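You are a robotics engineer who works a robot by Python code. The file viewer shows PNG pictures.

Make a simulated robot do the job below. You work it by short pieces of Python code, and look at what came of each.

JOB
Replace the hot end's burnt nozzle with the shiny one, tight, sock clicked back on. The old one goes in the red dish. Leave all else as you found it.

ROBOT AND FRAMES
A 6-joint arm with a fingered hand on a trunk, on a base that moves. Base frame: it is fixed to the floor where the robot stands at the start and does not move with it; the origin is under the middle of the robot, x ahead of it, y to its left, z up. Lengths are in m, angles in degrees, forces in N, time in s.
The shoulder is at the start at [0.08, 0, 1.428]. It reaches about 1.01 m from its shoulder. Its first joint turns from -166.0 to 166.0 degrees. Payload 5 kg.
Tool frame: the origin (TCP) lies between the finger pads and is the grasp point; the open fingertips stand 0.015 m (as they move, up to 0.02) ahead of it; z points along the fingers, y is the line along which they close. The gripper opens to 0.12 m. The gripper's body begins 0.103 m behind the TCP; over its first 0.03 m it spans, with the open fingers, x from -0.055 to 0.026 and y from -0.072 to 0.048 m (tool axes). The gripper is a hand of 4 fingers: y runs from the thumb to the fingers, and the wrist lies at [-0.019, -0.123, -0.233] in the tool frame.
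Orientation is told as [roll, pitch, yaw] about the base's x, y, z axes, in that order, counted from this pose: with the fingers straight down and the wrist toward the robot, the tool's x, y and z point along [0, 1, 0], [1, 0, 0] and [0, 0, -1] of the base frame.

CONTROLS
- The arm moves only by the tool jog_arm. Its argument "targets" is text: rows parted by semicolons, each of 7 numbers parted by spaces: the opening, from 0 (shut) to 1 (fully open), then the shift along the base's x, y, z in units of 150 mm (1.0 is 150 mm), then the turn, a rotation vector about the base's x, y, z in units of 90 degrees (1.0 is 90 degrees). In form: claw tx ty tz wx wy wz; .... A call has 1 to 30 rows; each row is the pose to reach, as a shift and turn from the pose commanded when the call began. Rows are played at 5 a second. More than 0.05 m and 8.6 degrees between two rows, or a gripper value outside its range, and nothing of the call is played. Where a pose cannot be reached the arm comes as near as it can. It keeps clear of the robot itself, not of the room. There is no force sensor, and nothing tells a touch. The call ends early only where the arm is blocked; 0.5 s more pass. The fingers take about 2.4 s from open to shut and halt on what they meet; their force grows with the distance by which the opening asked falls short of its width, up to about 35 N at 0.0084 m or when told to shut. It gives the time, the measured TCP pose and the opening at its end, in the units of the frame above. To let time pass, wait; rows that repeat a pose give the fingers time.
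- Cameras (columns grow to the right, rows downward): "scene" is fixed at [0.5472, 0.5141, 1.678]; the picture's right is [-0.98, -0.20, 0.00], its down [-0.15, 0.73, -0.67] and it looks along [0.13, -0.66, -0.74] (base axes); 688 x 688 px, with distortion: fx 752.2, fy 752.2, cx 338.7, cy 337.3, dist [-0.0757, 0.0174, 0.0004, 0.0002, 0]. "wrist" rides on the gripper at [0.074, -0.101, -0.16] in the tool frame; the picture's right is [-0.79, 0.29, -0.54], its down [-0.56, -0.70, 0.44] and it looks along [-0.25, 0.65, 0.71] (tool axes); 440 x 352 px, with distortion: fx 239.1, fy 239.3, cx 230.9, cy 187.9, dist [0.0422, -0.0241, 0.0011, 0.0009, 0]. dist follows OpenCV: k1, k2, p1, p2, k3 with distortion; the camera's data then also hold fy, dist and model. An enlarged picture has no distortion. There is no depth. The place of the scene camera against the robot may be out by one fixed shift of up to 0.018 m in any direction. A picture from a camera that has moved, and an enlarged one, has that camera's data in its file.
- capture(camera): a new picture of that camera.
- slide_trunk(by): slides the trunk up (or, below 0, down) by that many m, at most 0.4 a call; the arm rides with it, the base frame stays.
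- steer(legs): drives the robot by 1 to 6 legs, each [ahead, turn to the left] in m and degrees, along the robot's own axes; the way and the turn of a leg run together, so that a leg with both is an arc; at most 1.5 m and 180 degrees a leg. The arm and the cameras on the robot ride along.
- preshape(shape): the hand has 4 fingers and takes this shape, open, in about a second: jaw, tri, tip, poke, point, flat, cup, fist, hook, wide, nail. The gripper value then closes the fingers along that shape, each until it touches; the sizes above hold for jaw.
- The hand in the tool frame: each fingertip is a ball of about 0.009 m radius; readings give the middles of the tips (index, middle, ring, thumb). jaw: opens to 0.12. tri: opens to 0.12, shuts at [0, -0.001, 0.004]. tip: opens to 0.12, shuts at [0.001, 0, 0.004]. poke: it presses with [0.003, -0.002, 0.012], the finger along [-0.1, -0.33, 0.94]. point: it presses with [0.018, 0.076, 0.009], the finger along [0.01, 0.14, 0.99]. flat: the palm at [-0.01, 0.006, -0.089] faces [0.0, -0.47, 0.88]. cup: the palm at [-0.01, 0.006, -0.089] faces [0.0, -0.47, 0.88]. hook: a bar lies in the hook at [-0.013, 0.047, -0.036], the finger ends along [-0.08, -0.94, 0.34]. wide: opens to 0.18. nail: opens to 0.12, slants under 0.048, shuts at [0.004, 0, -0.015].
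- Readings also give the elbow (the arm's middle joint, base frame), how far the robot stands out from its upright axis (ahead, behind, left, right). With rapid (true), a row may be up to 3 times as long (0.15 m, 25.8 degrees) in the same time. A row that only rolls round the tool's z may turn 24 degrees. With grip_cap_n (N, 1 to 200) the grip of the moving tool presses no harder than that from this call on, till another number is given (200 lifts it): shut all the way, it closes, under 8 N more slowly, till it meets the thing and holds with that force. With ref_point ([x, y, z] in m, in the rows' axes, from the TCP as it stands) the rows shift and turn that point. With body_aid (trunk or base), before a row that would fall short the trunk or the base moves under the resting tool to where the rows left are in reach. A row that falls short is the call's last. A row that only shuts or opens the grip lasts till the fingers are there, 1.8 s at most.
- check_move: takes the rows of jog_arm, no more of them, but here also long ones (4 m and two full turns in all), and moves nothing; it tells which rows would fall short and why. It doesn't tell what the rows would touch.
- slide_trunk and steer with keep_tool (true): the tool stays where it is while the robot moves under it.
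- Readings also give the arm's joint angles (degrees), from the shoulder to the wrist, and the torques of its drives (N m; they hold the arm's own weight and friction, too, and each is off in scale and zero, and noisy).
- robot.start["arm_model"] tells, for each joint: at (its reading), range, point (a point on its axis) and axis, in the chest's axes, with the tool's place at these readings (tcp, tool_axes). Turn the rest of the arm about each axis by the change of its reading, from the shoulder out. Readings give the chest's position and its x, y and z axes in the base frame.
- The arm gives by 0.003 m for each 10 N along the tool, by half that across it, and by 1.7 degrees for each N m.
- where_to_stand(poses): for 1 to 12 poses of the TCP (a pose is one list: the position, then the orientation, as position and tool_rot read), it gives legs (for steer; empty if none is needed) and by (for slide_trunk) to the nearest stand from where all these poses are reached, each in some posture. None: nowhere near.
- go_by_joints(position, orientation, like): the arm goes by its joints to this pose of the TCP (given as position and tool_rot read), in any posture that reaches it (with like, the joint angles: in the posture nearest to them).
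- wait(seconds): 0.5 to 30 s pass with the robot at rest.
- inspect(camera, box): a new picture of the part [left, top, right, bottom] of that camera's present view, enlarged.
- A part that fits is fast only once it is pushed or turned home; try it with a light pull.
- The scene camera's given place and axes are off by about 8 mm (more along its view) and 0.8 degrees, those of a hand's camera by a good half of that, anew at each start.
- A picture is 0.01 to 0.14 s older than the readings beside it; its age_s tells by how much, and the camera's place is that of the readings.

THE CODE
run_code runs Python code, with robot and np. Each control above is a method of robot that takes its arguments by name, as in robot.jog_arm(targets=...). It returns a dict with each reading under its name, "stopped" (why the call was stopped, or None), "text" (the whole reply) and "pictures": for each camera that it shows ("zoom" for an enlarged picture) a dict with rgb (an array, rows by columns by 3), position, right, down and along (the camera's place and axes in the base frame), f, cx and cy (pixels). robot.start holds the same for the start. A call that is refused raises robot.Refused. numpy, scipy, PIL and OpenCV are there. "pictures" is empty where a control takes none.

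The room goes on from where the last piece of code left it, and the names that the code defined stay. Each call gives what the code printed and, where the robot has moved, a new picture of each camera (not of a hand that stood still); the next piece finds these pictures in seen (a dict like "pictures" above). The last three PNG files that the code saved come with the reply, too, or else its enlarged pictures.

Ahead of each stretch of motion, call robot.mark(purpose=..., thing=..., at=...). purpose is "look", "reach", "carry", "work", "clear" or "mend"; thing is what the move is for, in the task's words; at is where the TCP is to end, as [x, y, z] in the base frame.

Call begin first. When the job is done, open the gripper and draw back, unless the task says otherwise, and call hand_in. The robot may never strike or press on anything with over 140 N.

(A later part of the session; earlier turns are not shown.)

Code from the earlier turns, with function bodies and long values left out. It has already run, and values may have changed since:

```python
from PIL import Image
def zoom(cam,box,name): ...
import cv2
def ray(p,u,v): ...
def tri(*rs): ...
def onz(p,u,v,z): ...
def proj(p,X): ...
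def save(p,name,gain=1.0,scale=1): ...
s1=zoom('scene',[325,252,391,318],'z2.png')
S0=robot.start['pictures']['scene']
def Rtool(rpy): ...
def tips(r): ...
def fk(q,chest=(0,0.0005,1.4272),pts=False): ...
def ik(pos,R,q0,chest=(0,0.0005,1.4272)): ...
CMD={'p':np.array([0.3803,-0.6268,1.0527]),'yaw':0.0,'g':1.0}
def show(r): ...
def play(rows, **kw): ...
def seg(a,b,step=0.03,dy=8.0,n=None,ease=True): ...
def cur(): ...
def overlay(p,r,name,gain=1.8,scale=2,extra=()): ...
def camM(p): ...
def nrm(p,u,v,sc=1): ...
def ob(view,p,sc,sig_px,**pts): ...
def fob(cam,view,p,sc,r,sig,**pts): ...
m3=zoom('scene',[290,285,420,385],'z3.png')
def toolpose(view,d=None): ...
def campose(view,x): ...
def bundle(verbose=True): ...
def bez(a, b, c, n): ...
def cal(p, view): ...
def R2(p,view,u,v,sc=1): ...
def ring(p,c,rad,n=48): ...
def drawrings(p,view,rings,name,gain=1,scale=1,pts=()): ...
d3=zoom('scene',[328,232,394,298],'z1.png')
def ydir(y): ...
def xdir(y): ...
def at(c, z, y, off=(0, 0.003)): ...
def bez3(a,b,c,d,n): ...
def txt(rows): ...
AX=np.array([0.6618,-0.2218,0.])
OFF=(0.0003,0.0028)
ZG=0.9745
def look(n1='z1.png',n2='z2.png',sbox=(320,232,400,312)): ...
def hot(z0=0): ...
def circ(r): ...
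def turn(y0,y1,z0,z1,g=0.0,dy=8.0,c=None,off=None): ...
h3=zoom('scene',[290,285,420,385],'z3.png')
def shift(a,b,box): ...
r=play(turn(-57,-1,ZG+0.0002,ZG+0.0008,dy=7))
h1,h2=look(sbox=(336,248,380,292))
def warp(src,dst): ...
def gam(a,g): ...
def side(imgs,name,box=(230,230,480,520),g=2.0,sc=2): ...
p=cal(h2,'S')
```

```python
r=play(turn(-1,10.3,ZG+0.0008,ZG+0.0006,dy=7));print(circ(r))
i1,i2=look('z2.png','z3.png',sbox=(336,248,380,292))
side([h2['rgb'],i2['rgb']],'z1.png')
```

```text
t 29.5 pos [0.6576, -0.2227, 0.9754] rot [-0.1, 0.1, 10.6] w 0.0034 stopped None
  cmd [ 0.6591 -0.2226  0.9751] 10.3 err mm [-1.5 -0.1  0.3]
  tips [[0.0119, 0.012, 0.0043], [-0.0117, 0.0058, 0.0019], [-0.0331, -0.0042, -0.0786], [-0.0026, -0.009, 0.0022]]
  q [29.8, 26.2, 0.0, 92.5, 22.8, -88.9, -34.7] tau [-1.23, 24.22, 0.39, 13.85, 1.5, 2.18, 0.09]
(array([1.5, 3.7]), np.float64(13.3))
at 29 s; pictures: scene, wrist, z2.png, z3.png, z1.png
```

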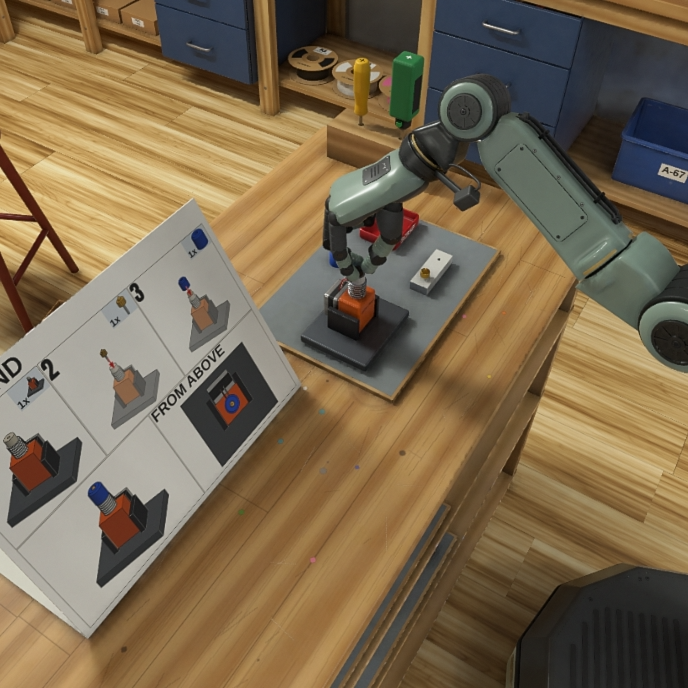

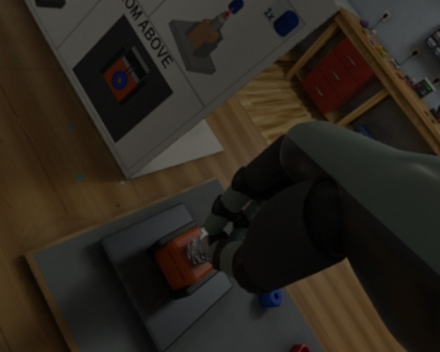

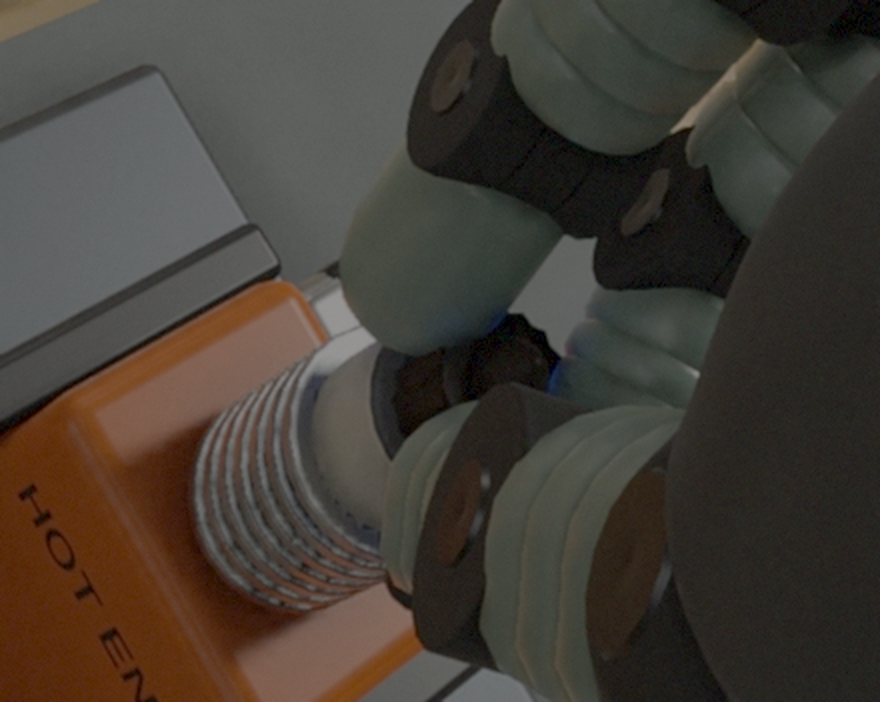

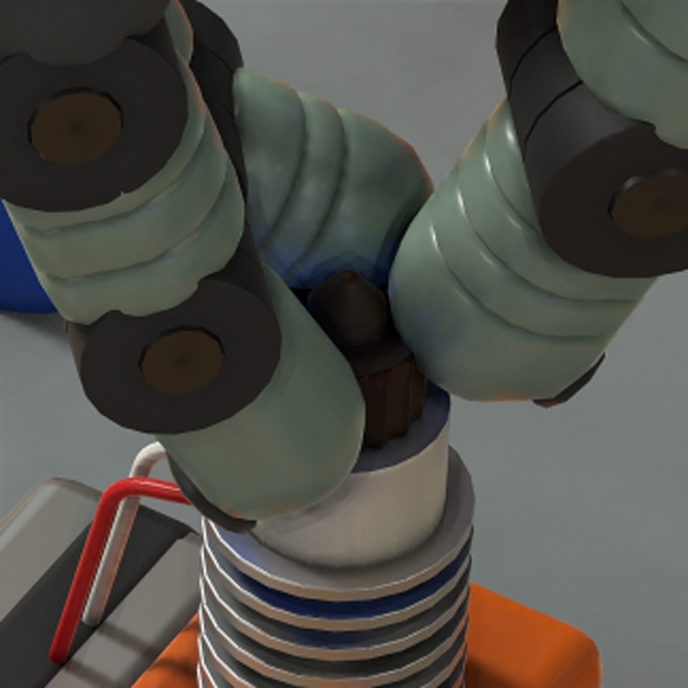

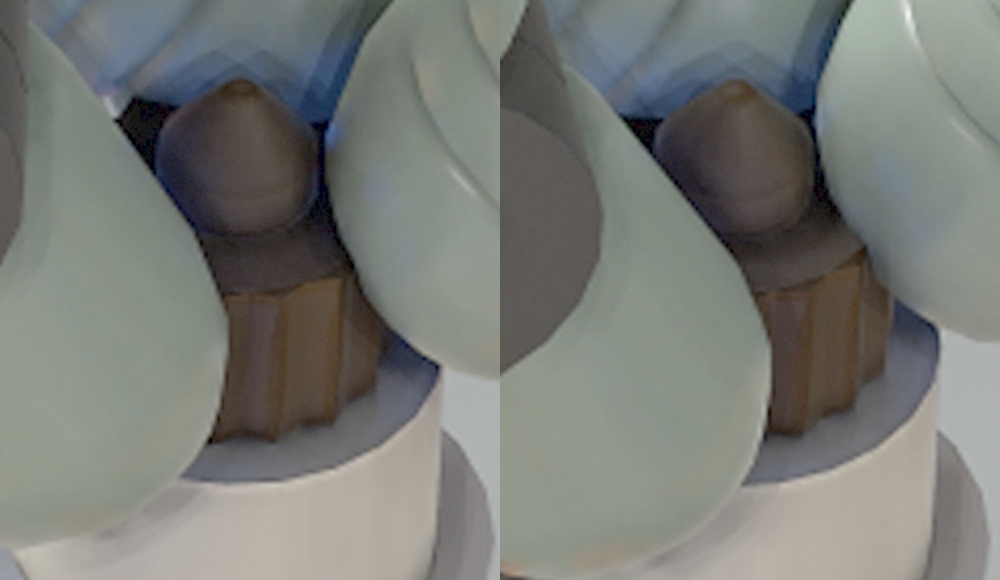

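```python
OFF=(0.0010,0.0037)
r=play(turn(10.3,75,ZG+0.0006,ZG+0.0009,dy=8.2));print(circ(r))
j1,j2=look(sbox=(326,240,392,306))
```

```text
t 31.6 pos [0.6628, -0.2267, 0.9758] rot [0.0, 0.0, 75.3] w 0.0035 stopped None
  cmd [ 0.6618 -0.2256  0.9754] 75.0 err mm [ 1.  -1.1  0.4]
  tips [[0.0121, 0.0114, 0.0066], [-0.0117, 0.0058, 0.0019], [-0.0331, -0.0042, -0.0786], [-0.001, -0.0089, 0.0019]]
  q [31.5, 47.7, 0.0, 53.3, 37.5, -108.8, -96.9] tau [-2.28, 28.26, 0.81, 11.48, 1.63, -0.19, -0.01]
(array([1.3, 4. ]), np.float64(13.1))
at 32 s; pictures: scene, wrist, z1.png, z2.png
```

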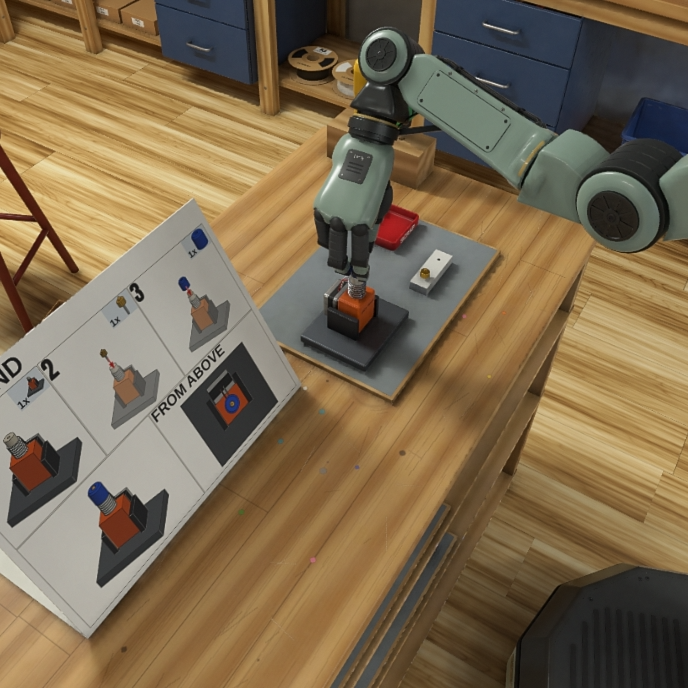

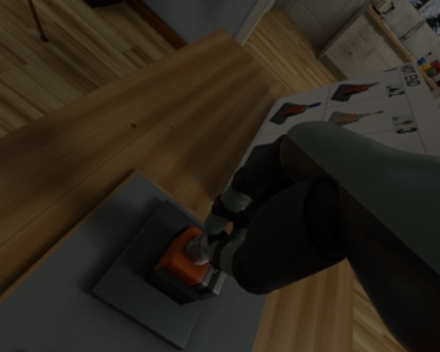

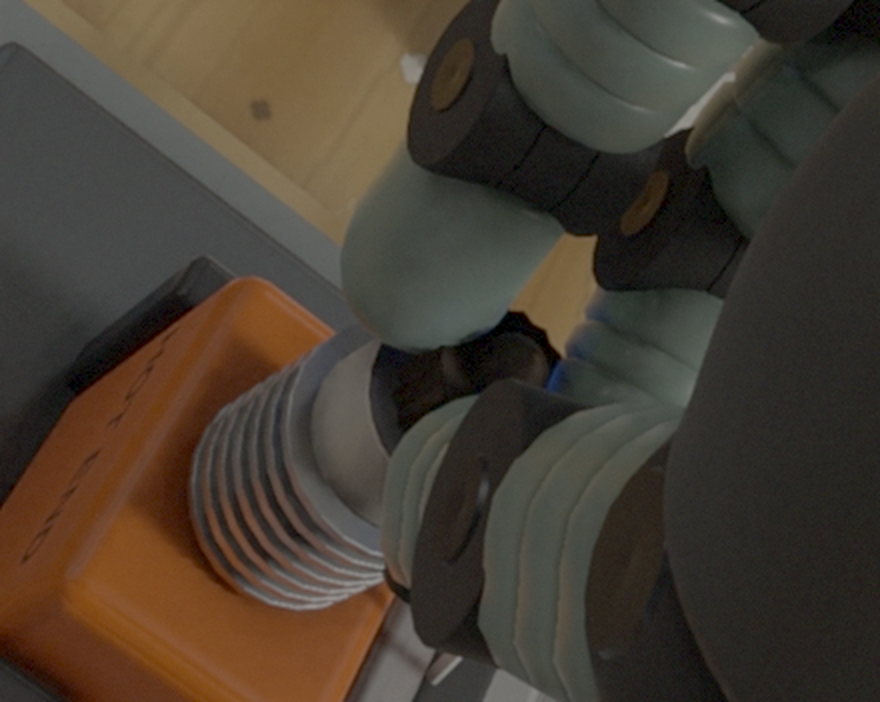

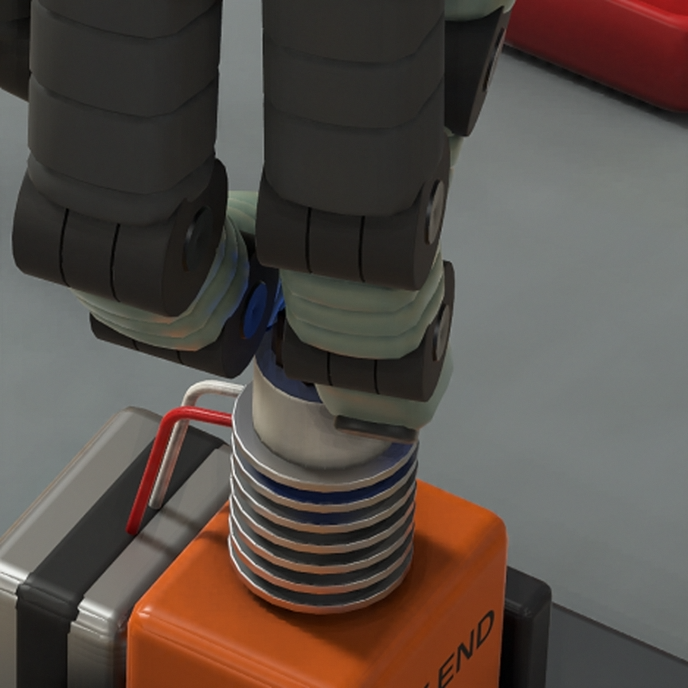

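```python
def baseshift():
    h=zoom('scene',[290,285,420,385],'zb.png');return shift(m3,h,(40,200,640,560)),shift(m3,h,(0,500,300,688))
print(baseshift())
def windback(y1,z,g=0.25,c=None,off=None):
    c=AX if c is None else c; off=OFF if off is None else off
    y0=CMD['yaw'];sg=np.sign(y1-y0);p=np.array([c[0],c[1],z])
    rows=[(g,CMD['p'].copy(),y0),(g,p,y0+8*sg)]
    n=int(np.ceil((abs(y1-y0)-16)/18))
    rows+=[(g,p,y0+8*sg+(y1-y0-16*sg)*k/n) for k in range(1,n+1)]
    rows+=[(g,at(c,z,y1,off),y1)]
    return rows
OFF=(0.0004,0.0032)
robot.mark(purpose='work',thing='burnt nozzle',at=list(at(AX,ZG,-105,OFF)))
r=play(windback(-105,ZG))
k1,k2=look(sbox=(326,240,392,306));print(baseshift())
drawrings(k1,(CMD['p'],CMD['yaw']),hot(),'z1.png',2.2,2,pts=[AX+[0,0,0.9782]]);save(k2,'z2.png')
```

```text
(array([-4.8 ,  0.94]), array([-0.04,  0.02]))
t 35.4 pos [0.6611, -0.218, 0.9753] rot [-0.2, -0.1, -105.1] w 0.0301 stopped None
  cmd [ 0.6622 -0.2186  0.9745] -105 err mm [-1.1  0.6  0.8]
  tips [[0.0101, 0.0246, 0.0046], [-0.0112, 0.0239, 0.005], [-0.0332, -0.008, -0.0658], [0.0001, -0.0254, 0.0031]]
  q [9.0, 36.2, 0.0, 74.8, -39.9, -110.4, 81.5] tau [0.37, 26.4, 1.67, 11.64, -1.71, 0.16, -0.02]
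(array([-4.81,  0.97]), array([-0.01, -0.03]))
at 35 s; pictures: scene, wrist, zb.png, z1.png, z2.png
```

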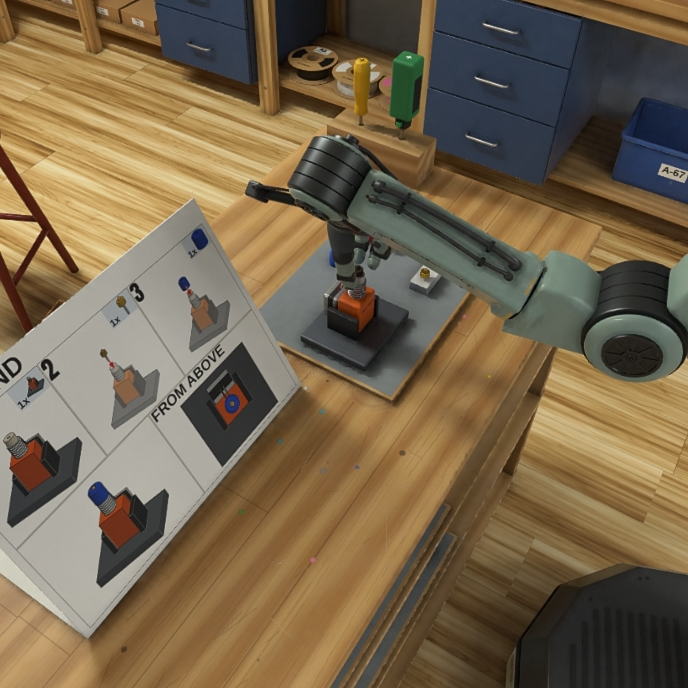

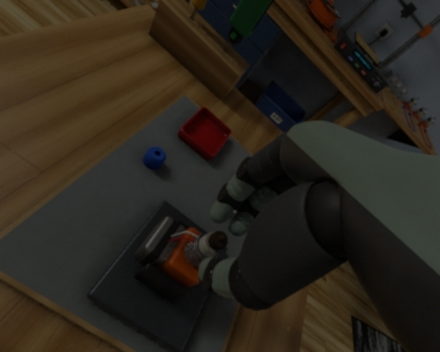

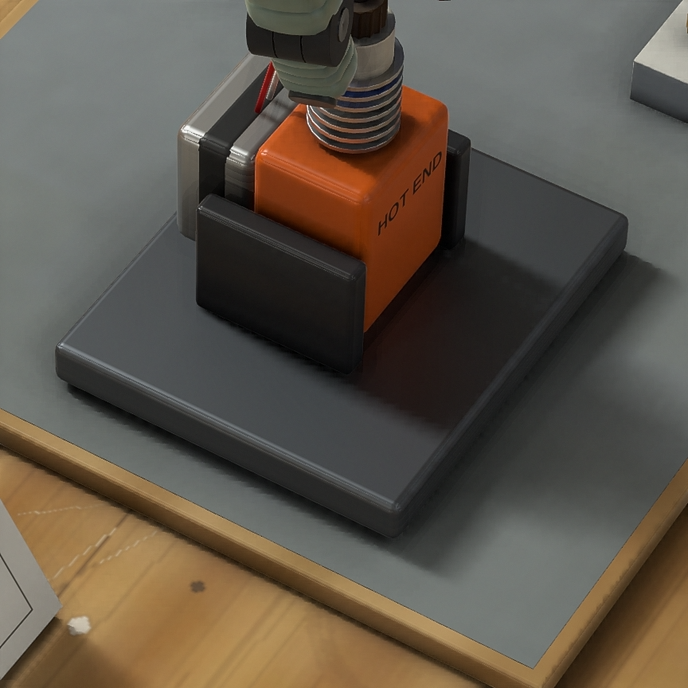

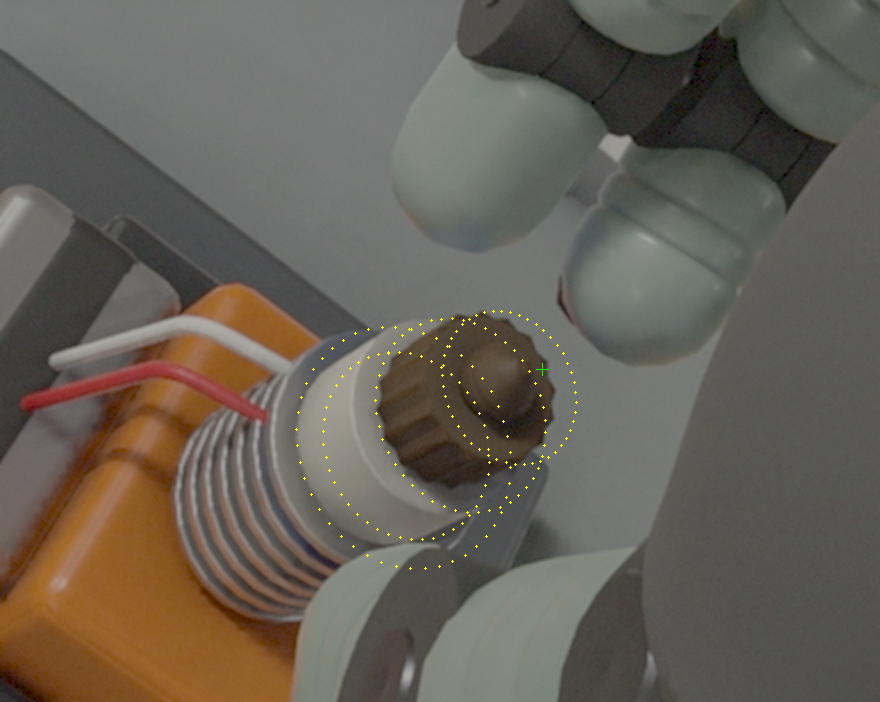

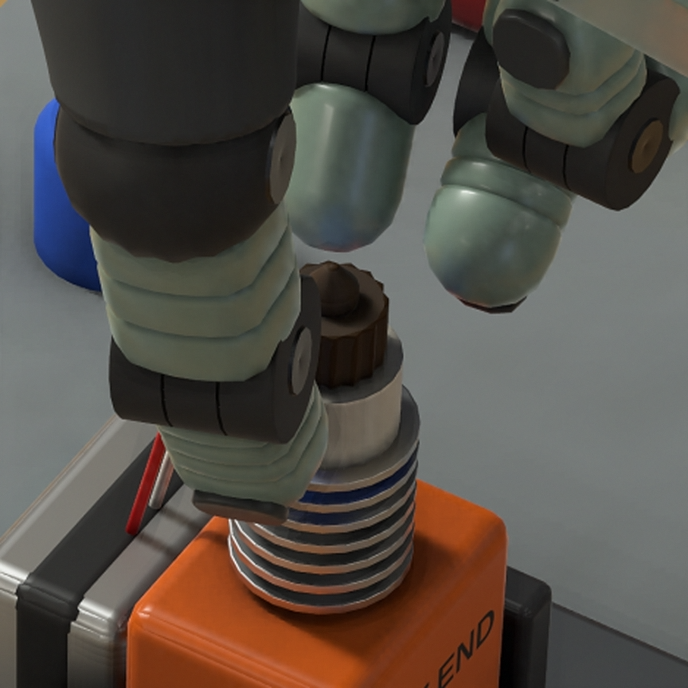

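```python
AX0=np.array([0.6617,-0.2218,0.])
def ecc(A,B):
    A=cv2.GaussianBlur(cv2.cvtColor(A,cv2.COLOR_RGB2GRAY).astype(np.float32),(0,0),1);B=cv2.GaussianBlur(cv2.cvtColor(B,cv2.COLOR_RGB2GRAY).astype(np.float32),(0,0),1)
    return A,B
def tmatch(T,I,l,t,pad=60):
    T,I=ecc(T,I);l0=max(l-pad,0);t0=max(t-pad,0)
    sub=I[t0:t+T.shape[0]+pad,l0:l+T.shape[1]+pad]
    c=cv2.matchTemplate(sub,T,cv2.TM_CCOEFF_NORMED);iy,ix=np.unravel_index(c.argmax(),c.shape)
    def sp(a,b,c_): return 0.5*(a-c_)/(a-2*b+c_)
    dx=sp(c[iy,ix-1],c[iy,ix],c[iy,ix+1]) if 0<ix<c.shape[1]-1 else 0
    dy=sp(c[iy-1,ix],c[iy,ix],c[iy+1,ix]) if 0<iy<c.shape[0]-1 else 0
    return np.array([l0+ix+dx-l,t0+iy+dy-t]),c.max()
def track(verbose=True):
    h=robot.inspect(camera='scene',box=[325,252,391,318])['pictures']['zoom']
    l,t,r_,b=270,455,470,640   # lower fins and the block's top in the first zoom
    d,sc=tmatch(s1['rgb'][t:b,l:r_],h['rgb'],l,t)
    p=cal(s1,'S');X=onz(p,370,520,0.925);Y=onz(p,370+d[0],520+d[1],0.925)
    if verbose: print('axis shift mm',((Y-X)*1000).round(2),'score',round(float(sc),2))
    return AX0+(Y-X),h
A_,h=track()
def rise(h,A_,uv):
    p=cal(h,'S');a=proj(p,A_+[0,0,0.9782]);b=proj(p,A_+[0,0,0.9792]);print('tip pred',a,'rise mm',(uv[1]-a[1])/(b[1]-a[1]))
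def cmp(h,A_,name='z1.png'):
    # first bare picture of the nozzle, shifted with the axis, next to the present one
    p=cal(h,'S');d=proj(p,A_+[0,0,0.97])-proj(p,AX0+[0,0,0.97]);q=dict(h);q['cx']=h['cx']+d[0];q['cy']=h['cy']+d[1]
    u=proj(p,A_+[0,0,0.97]).astype(int)
    side([warp(d3,q),h['rgb']],name,box=(u[0]-85,u[1]-90,u[0]+85,u[1]+110),sc=3)
cmp(h,A_)
p=cal(h,'S');print('px per mm z (x3)',3*(proj(p,A_+[0,0,0.9782])-proj(p,A_+[0,0,0.9792])))
```

```text
axis shift mm [1.12 0.72 0.  ] score 0.99
px per mm z (x3) [-0.7377 17.1601]
at 35 s; pictures: z1.png
```

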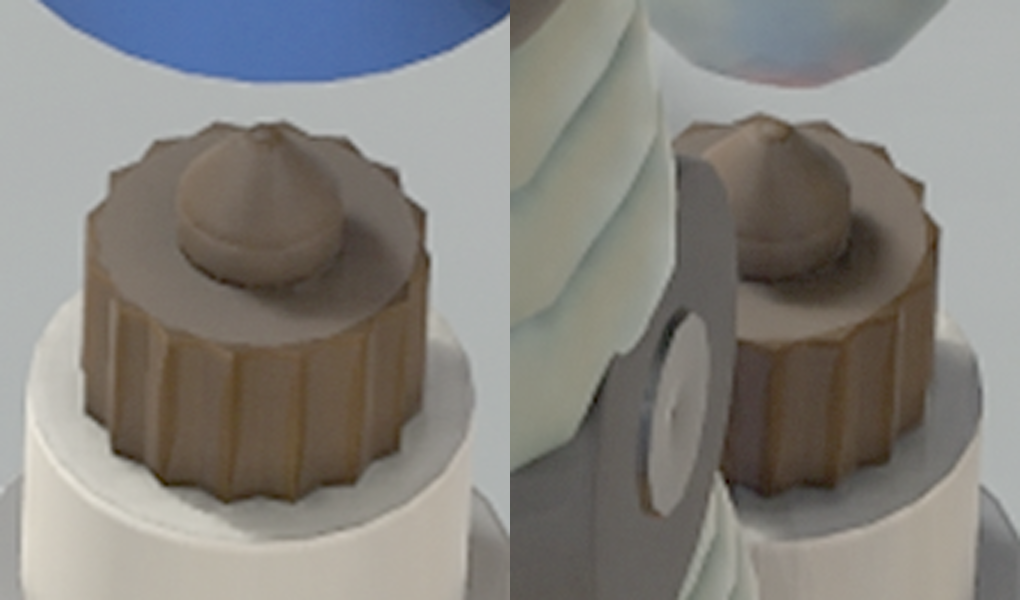

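```python
AX=A_.copy();RISE=0.0003;OFF=(0.0003,0.0030)
def stroke_out(pull=0.0012,cap=12):
    z=0.9738+RISE;g=at(AX,z,-105,OFF)
    robot.mark(purpose='work',thing='burnt nozzle',at=list(at(AX,z+0.00035+pull,75,OFF)))
    r=play([(0.2,g,-105),(0,g,-105)],grip_cap_n=cap);print(circ(r))
    r=play(turn(-105,75,z,z+0.00035+pull,dy=8.2));print(circ(r))
    return r
r=stroke_out()
l1,l2=look(sbox=(326,240,392,306));A_,h=track()
```

```text
t 37.5 pos [0.6623, -0.2196, 0.9749] rot [-0.3, -0.2, -105.0] w 0.005 stopped None
  cmd [ 0.6633 -0.2181  0.9741] -105 err mm [-1.  -1.5  0.8]
  tips [[0.0122, 0.0105, 0.0053], [-0.0111, 0.0121, 0.0048], [-0.0333, -0.0086, -0.0715], [-0.0003, -0.0114, 0.0026]]
  q [9.0, 36.4, 0.0, 74.4, -39.9, -110.2, 81.5] tau [-0.95, 25.33, 0.83, 12.01, -1.31, 0.2, 0.0]
(array([-0.,  3.]), np.float64(14.4))
t 42.4 pos [0.6614, -0.2247, 0.9757] rot [0.1, 0.1, 75.3] w 0.0047 stopped None
  cmd [ 0.6623 -0.2241  0.9756] 75.0 err mm [-0.9 -0.6  0.1]
  tips [[0.0119, 0.01, 0.0046], [-0.0116, 0.0096, 0.0033], [-0.0329, -0.0052, -0.0782], [0.0, -0.0111, 0.0033]]
  q [31.5, 47.6, 0.0, 53.5, 37.5, -108.9, -96.6] tau [0.44, 28.07, 0.83, 11.9, 0.8, -0.89, 0.14]
(array([0.3, 2.7]), np.float64(13.8))
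axis shift mm [1.2  0.99 0.  ] score 0.99
at 42 s; pictures: scene, wrist, z1.png, z2.png
```

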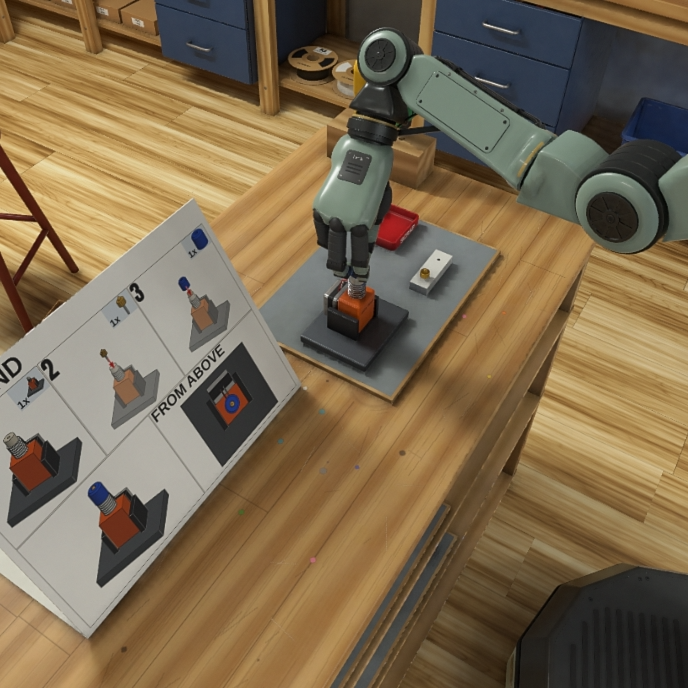

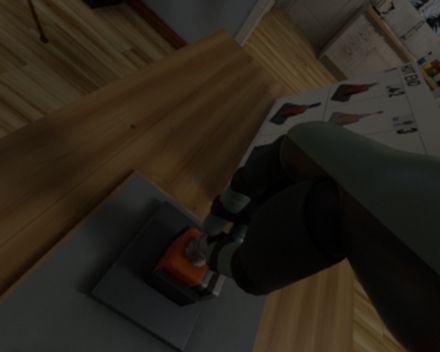

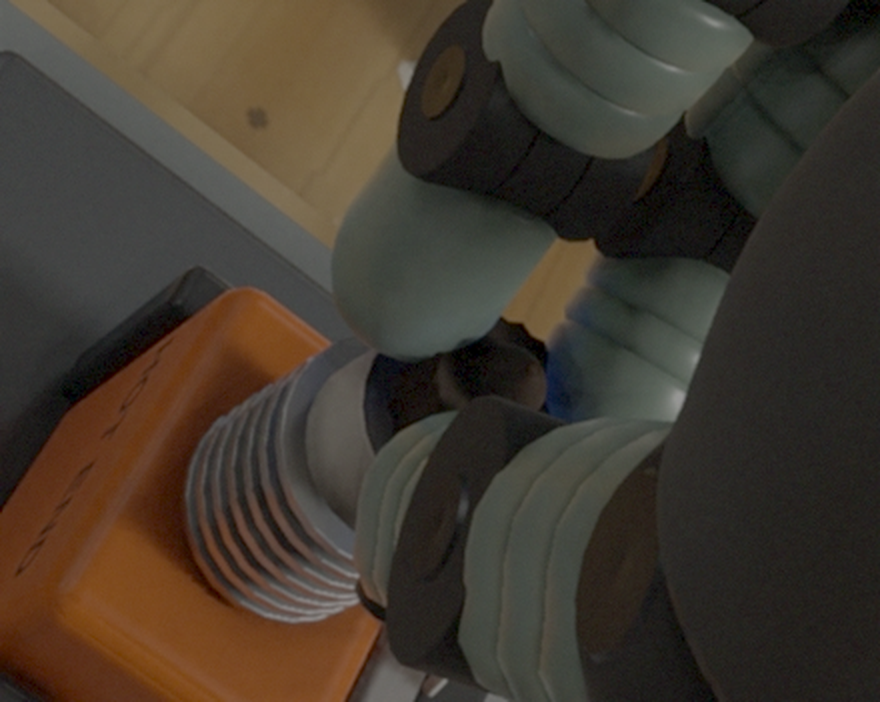

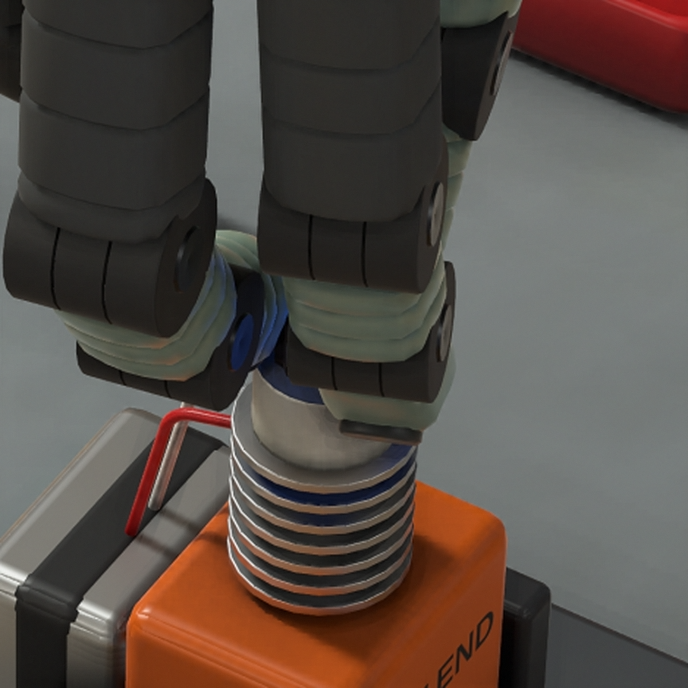

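```python
def wcmp(a,b,name='z1.png'):
    l,t,r_,bt=95,185,175,305
    d,sc=tmatch(a['rgb'][t:bt,l:r_],b['rgb'],l,t,25);print('sink shift',d,sc)
    B=cv2.warpAffine(b['rgb'],np.array([[1,0,-d[0]],[0,1,-d[1]]]),(440,352),flags=cv2.INTER_CUBIC)
    ims=[cv2.resize(gam(cv2.GaussianBlur(i,(0,0),0.6)[145:235,170:290],3.0),None,fx=6,fy=6,interpolation=cv2.INTER_CUBIC) for i in (a['rgb'],B)]
    Image.fromarray(np.vstack(ims)).save(name)
wcmp(j1,l1)
```

```text
sink shift [-3.0338  6.2106] 0.98813546
at 42 s; pictures: z1.png
```

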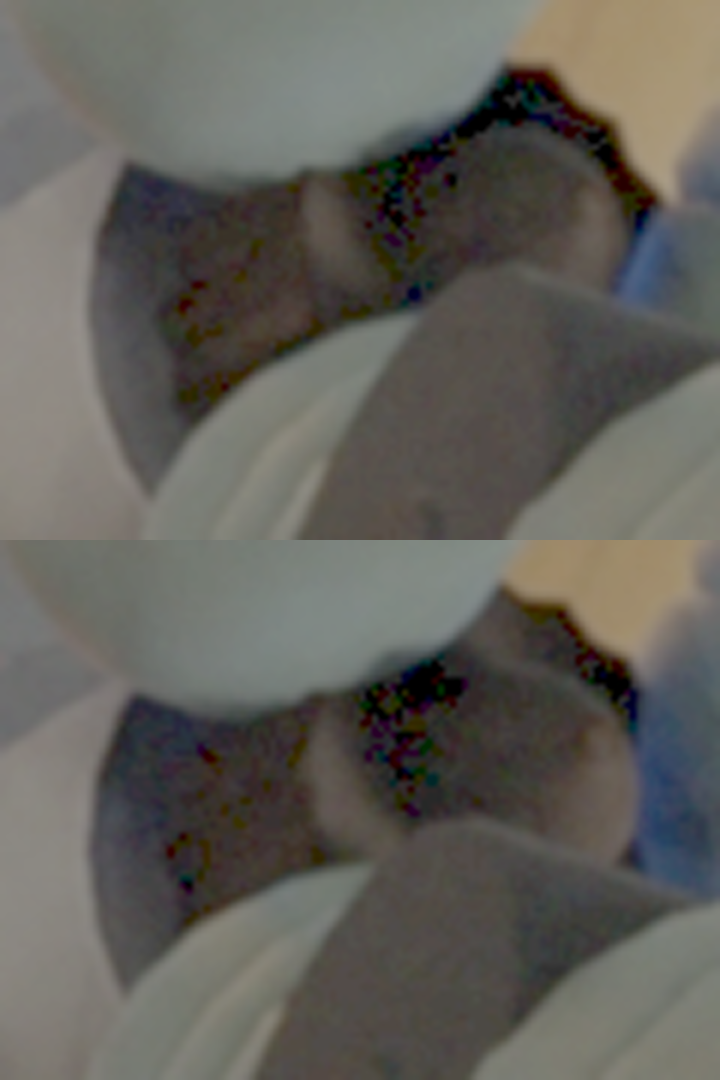

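```python
AX=A_.copy();RISE=0.00065
r=play(windback(-105,0.9738+RISE))
A_,h=track();cmp(h,A_)
```

```text
t 46.5 pos [0.6627, -0.218, 0.9738] rot [0.3, -0.1, -105.4] w 0.0297 stopped None
  cmd [ 0.6634 -0.2178  0.9745] -105 err mm [-0.7 -0.2 -0.7]
  tips [[0.0116, 0.0247, 0.004], [-0.0111, 0.0243, 0.0041], [-0.0339, -0.0083, -0.0662], [-0.0001, -0.0242, 0.0035]]
  q [8.9, 36.3, 0.0, 74.6, -39.8, -110.1, 82.1] tau [0.23, 25.29, 0.77, 12.57, -1.86, 0.14, 0.02]
axis shift mm [1.18 0.92 0.  ] score 0.99
at 46 s; pictures: scene, wrist, z1.png
```

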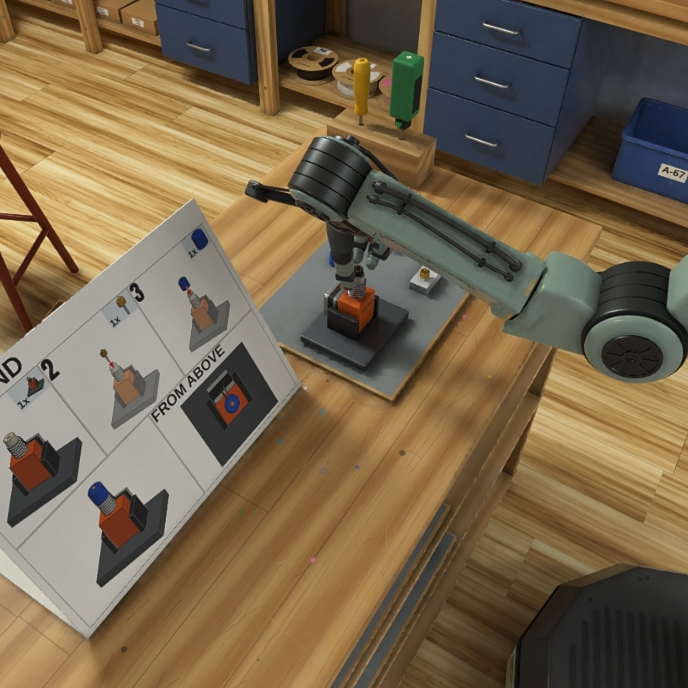

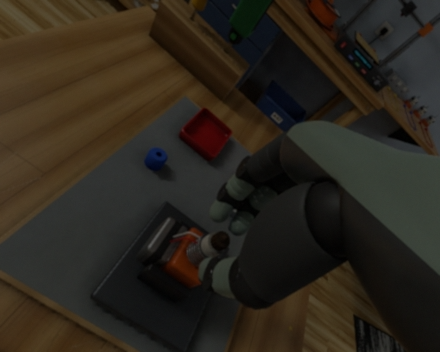

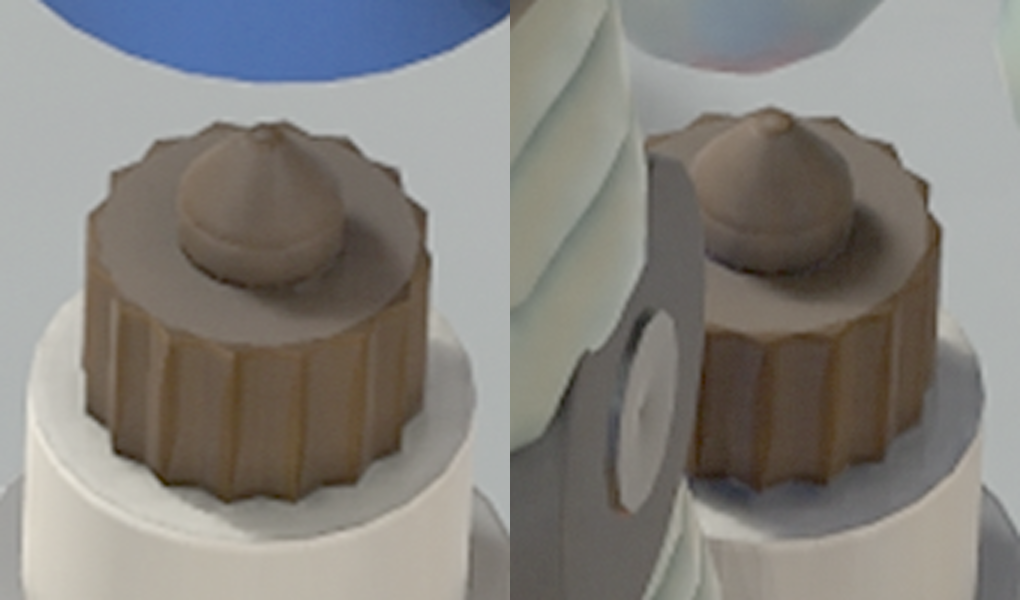

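```python
AX=A_.copy();RISE=0.0007
r=stroke_out(pull=0.0018)
n1,n2=look('z2.png','z3.png',sbox=(326,240,392,306));A_,h=track();wcmp(l1,n1)
```

```text
t 48.6 pos [0.6633, -0.219, 0.9752] rot [0.1, -0.3, -105.0] w 0.0068 stopped None
  cmd [ 0.6634 -0.2179  0.9745] -105 err mm [-0.1 -1.1  0.7]
  tips [[0.0122, 0.0108, 0.0041], [-0.0119, 0.0138, 0.004], [-0.0324, -0.0075, -0.0712], [0.0001, -0.0127, 0.0032]]
  q [8.9, 36.3, 0.0, 74.5, -39.9, -110.1, 81.8] tau [-1.41, 26.12, 1.17, 12.11, -1.22, 0.14, 0.08]
(array([-1. ,  2.8]), np.float64(15.5))
t 53.4 pos [0.6624, -0.2237, 0.9764] rot [0.2, -0.2, 75.4] w 0.0052 stopped None
  cmd [ 0.6624 -0.2239  0.9767] 75.0 err mm [ 0.   0.2 -0.2]
  tips [[0.0123, 0.0113, 0.0048], [-0.0116, 0.008, 0.0037], [-0.0327, -0.0047, -0.0785], [0.001, -0.0097, 0.0028]]
  q [31.4, 47.7, 0.0, 53.3, 37.6, -108.9, -96.6] tau [-0.85, 29.04, 1.48, 12.01, 1.5, -0.84, 0.16]
(array([1.2, 3.8]), np.float64(13.5))
axis shift mm [1.5  1.16 0.  ] score 0.99
sink shift [-0.3818  0.3769] 0.98027956
at 53 s; pictures: scene, wrist, z2.png, z3.png, z1.png
```

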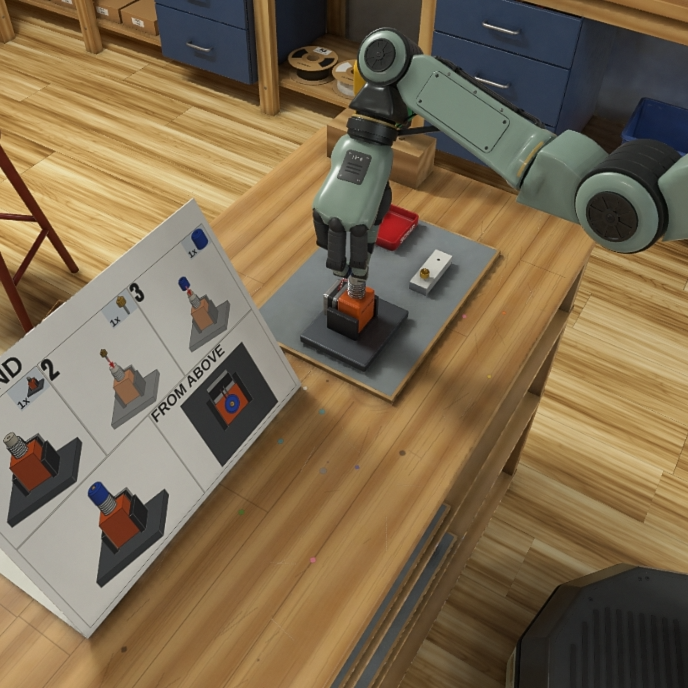

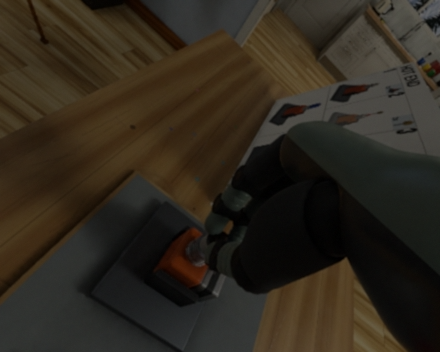

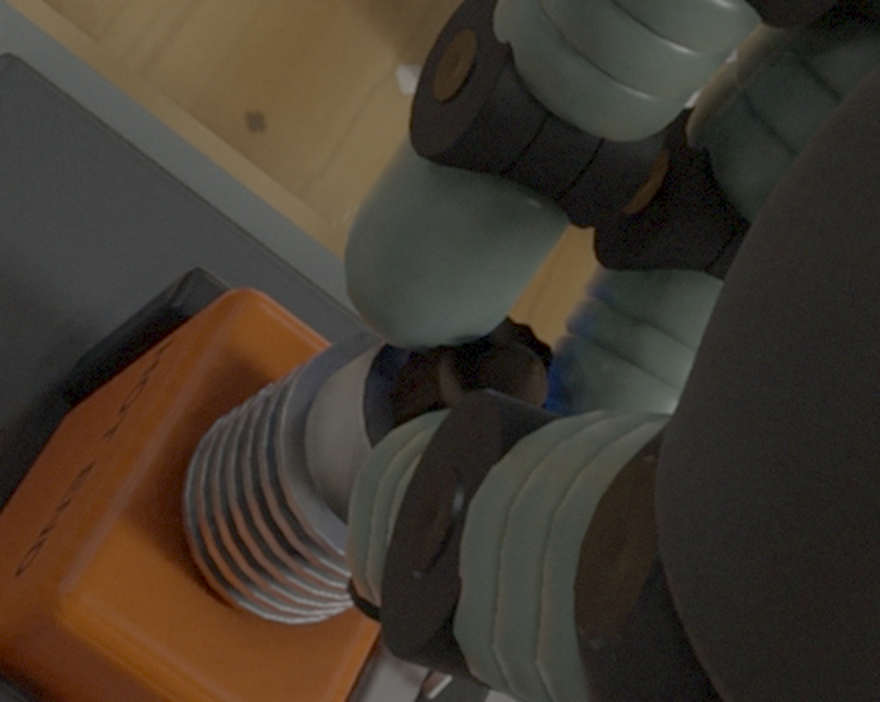

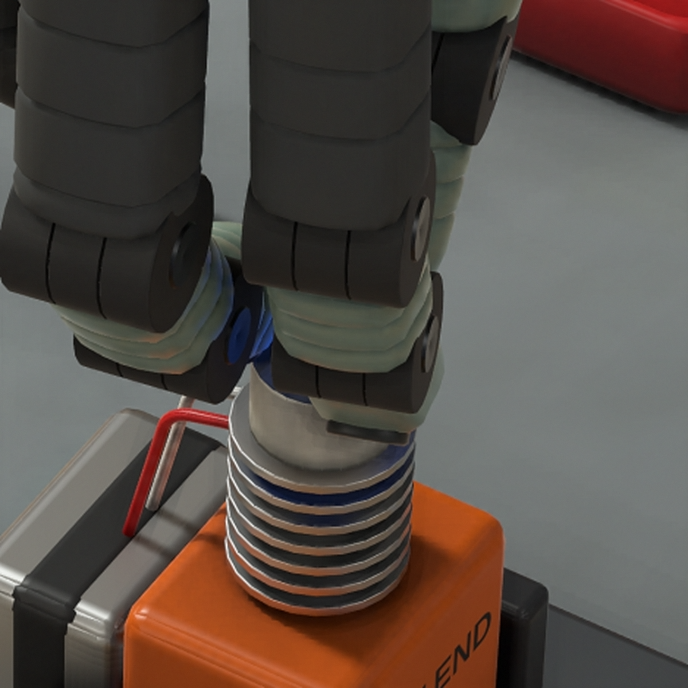

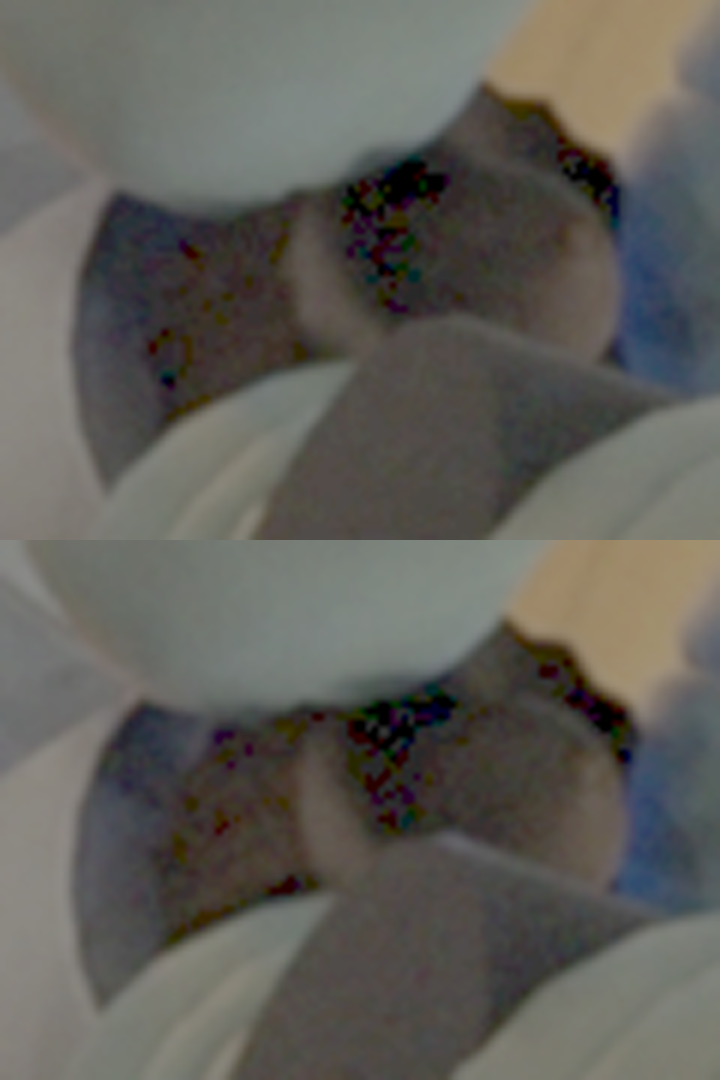

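```python
AX=A_.copy();RISE=0.00108
r=play(windback(-105,0.9738+RISE))
A_,h=track();cmp(h,A_,'z2.png');AX=A_.copy()
r=stroke_out(pull=0.0016)
o1=zoom('wrist',[170,195,260,275],'zb.png');A_,h=track();save(o1,'zb.png',1.8,2);wcmp(n1,o1)
```

```text
t 57.5 pos [0.6629, -0.2168, 0.9741] rot [0.2, -0.2, -105.3] w 0.0314 stopped None
  cmd [ 0.6637 -0.2177  0.9749] -105 err mm [-0.8  0.9 -0.8]
  tips [[0.0108, 0.0234, 0.0043], [-0.0128, 0.0243, 0.0042], [-0.0335, -0.0084, -0.0661], [-0.0008, -0.0252, 0.0031]]
  q [8.9, 36.2, 0.0, 74.9, -39.8, -110.2, 81.8] tau [0.01, 26.09, 1.36, 12.37, -1.7, 0.23, 0.02]
axis shift mm [1.48 1.16 0.  ] score 0.99
t 59.8 pos [0.6624, -0.2183, 0.9738] rot [-0.2, -0.2, -105.0] w 0.0083 stopped None
  cmd [ 0.6637 -0.2177  0.9749] -105 err mm [-1.3 -0.6 -1.1]
  tips [[0.0117, 0.0133, 0.0039], [-0.0123, 0.0128, 0.0048], [-0.033, -0.0085, -0.0726], [-0.0003, -0.0119, 0.0031]]
  q [8.9, 36.3, 0.0, 74.6, -39.8, -110.2, 81.6] tau [0.18, 26.27, 0.19, 12.19, -1.64, 0.22, -0.04]
(array([-0.1,  3.5]), np.float64(15.4))
t 64.7 pos [0.6615, -0.224, 0.9765] rot [0.2, -0.2, 75.1] w 0.0057 stopped None
  cmd [ 0.6627 -0.2236  0.9768] 75.0 err mm [-1.2 -0.4 -0.3]
  tips [[0.0111, 0.012, 0.0051], [-0.0113, 0.0086, 0.0039], [-0.0329, -0.0049, -0.077], [-0.0006, -0.0116, 0.003]]
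  q [31.4, 47.7, 0.0, 53.4, 37.7, -108.8, -96.4] tau [0.32, 27.71, 1.27, 11.13, 1.14, -0.95, 0.15]
(array([1.1, 2.2]), np.float64(14.0))
axis shift mm [1.6 1.9 0. ] score 0.99
sink shift [-2.1533 -0.5813] 0.98076475
at 65 s; pictures: scene, wrist, z2.png, zb.png, z1.png
```

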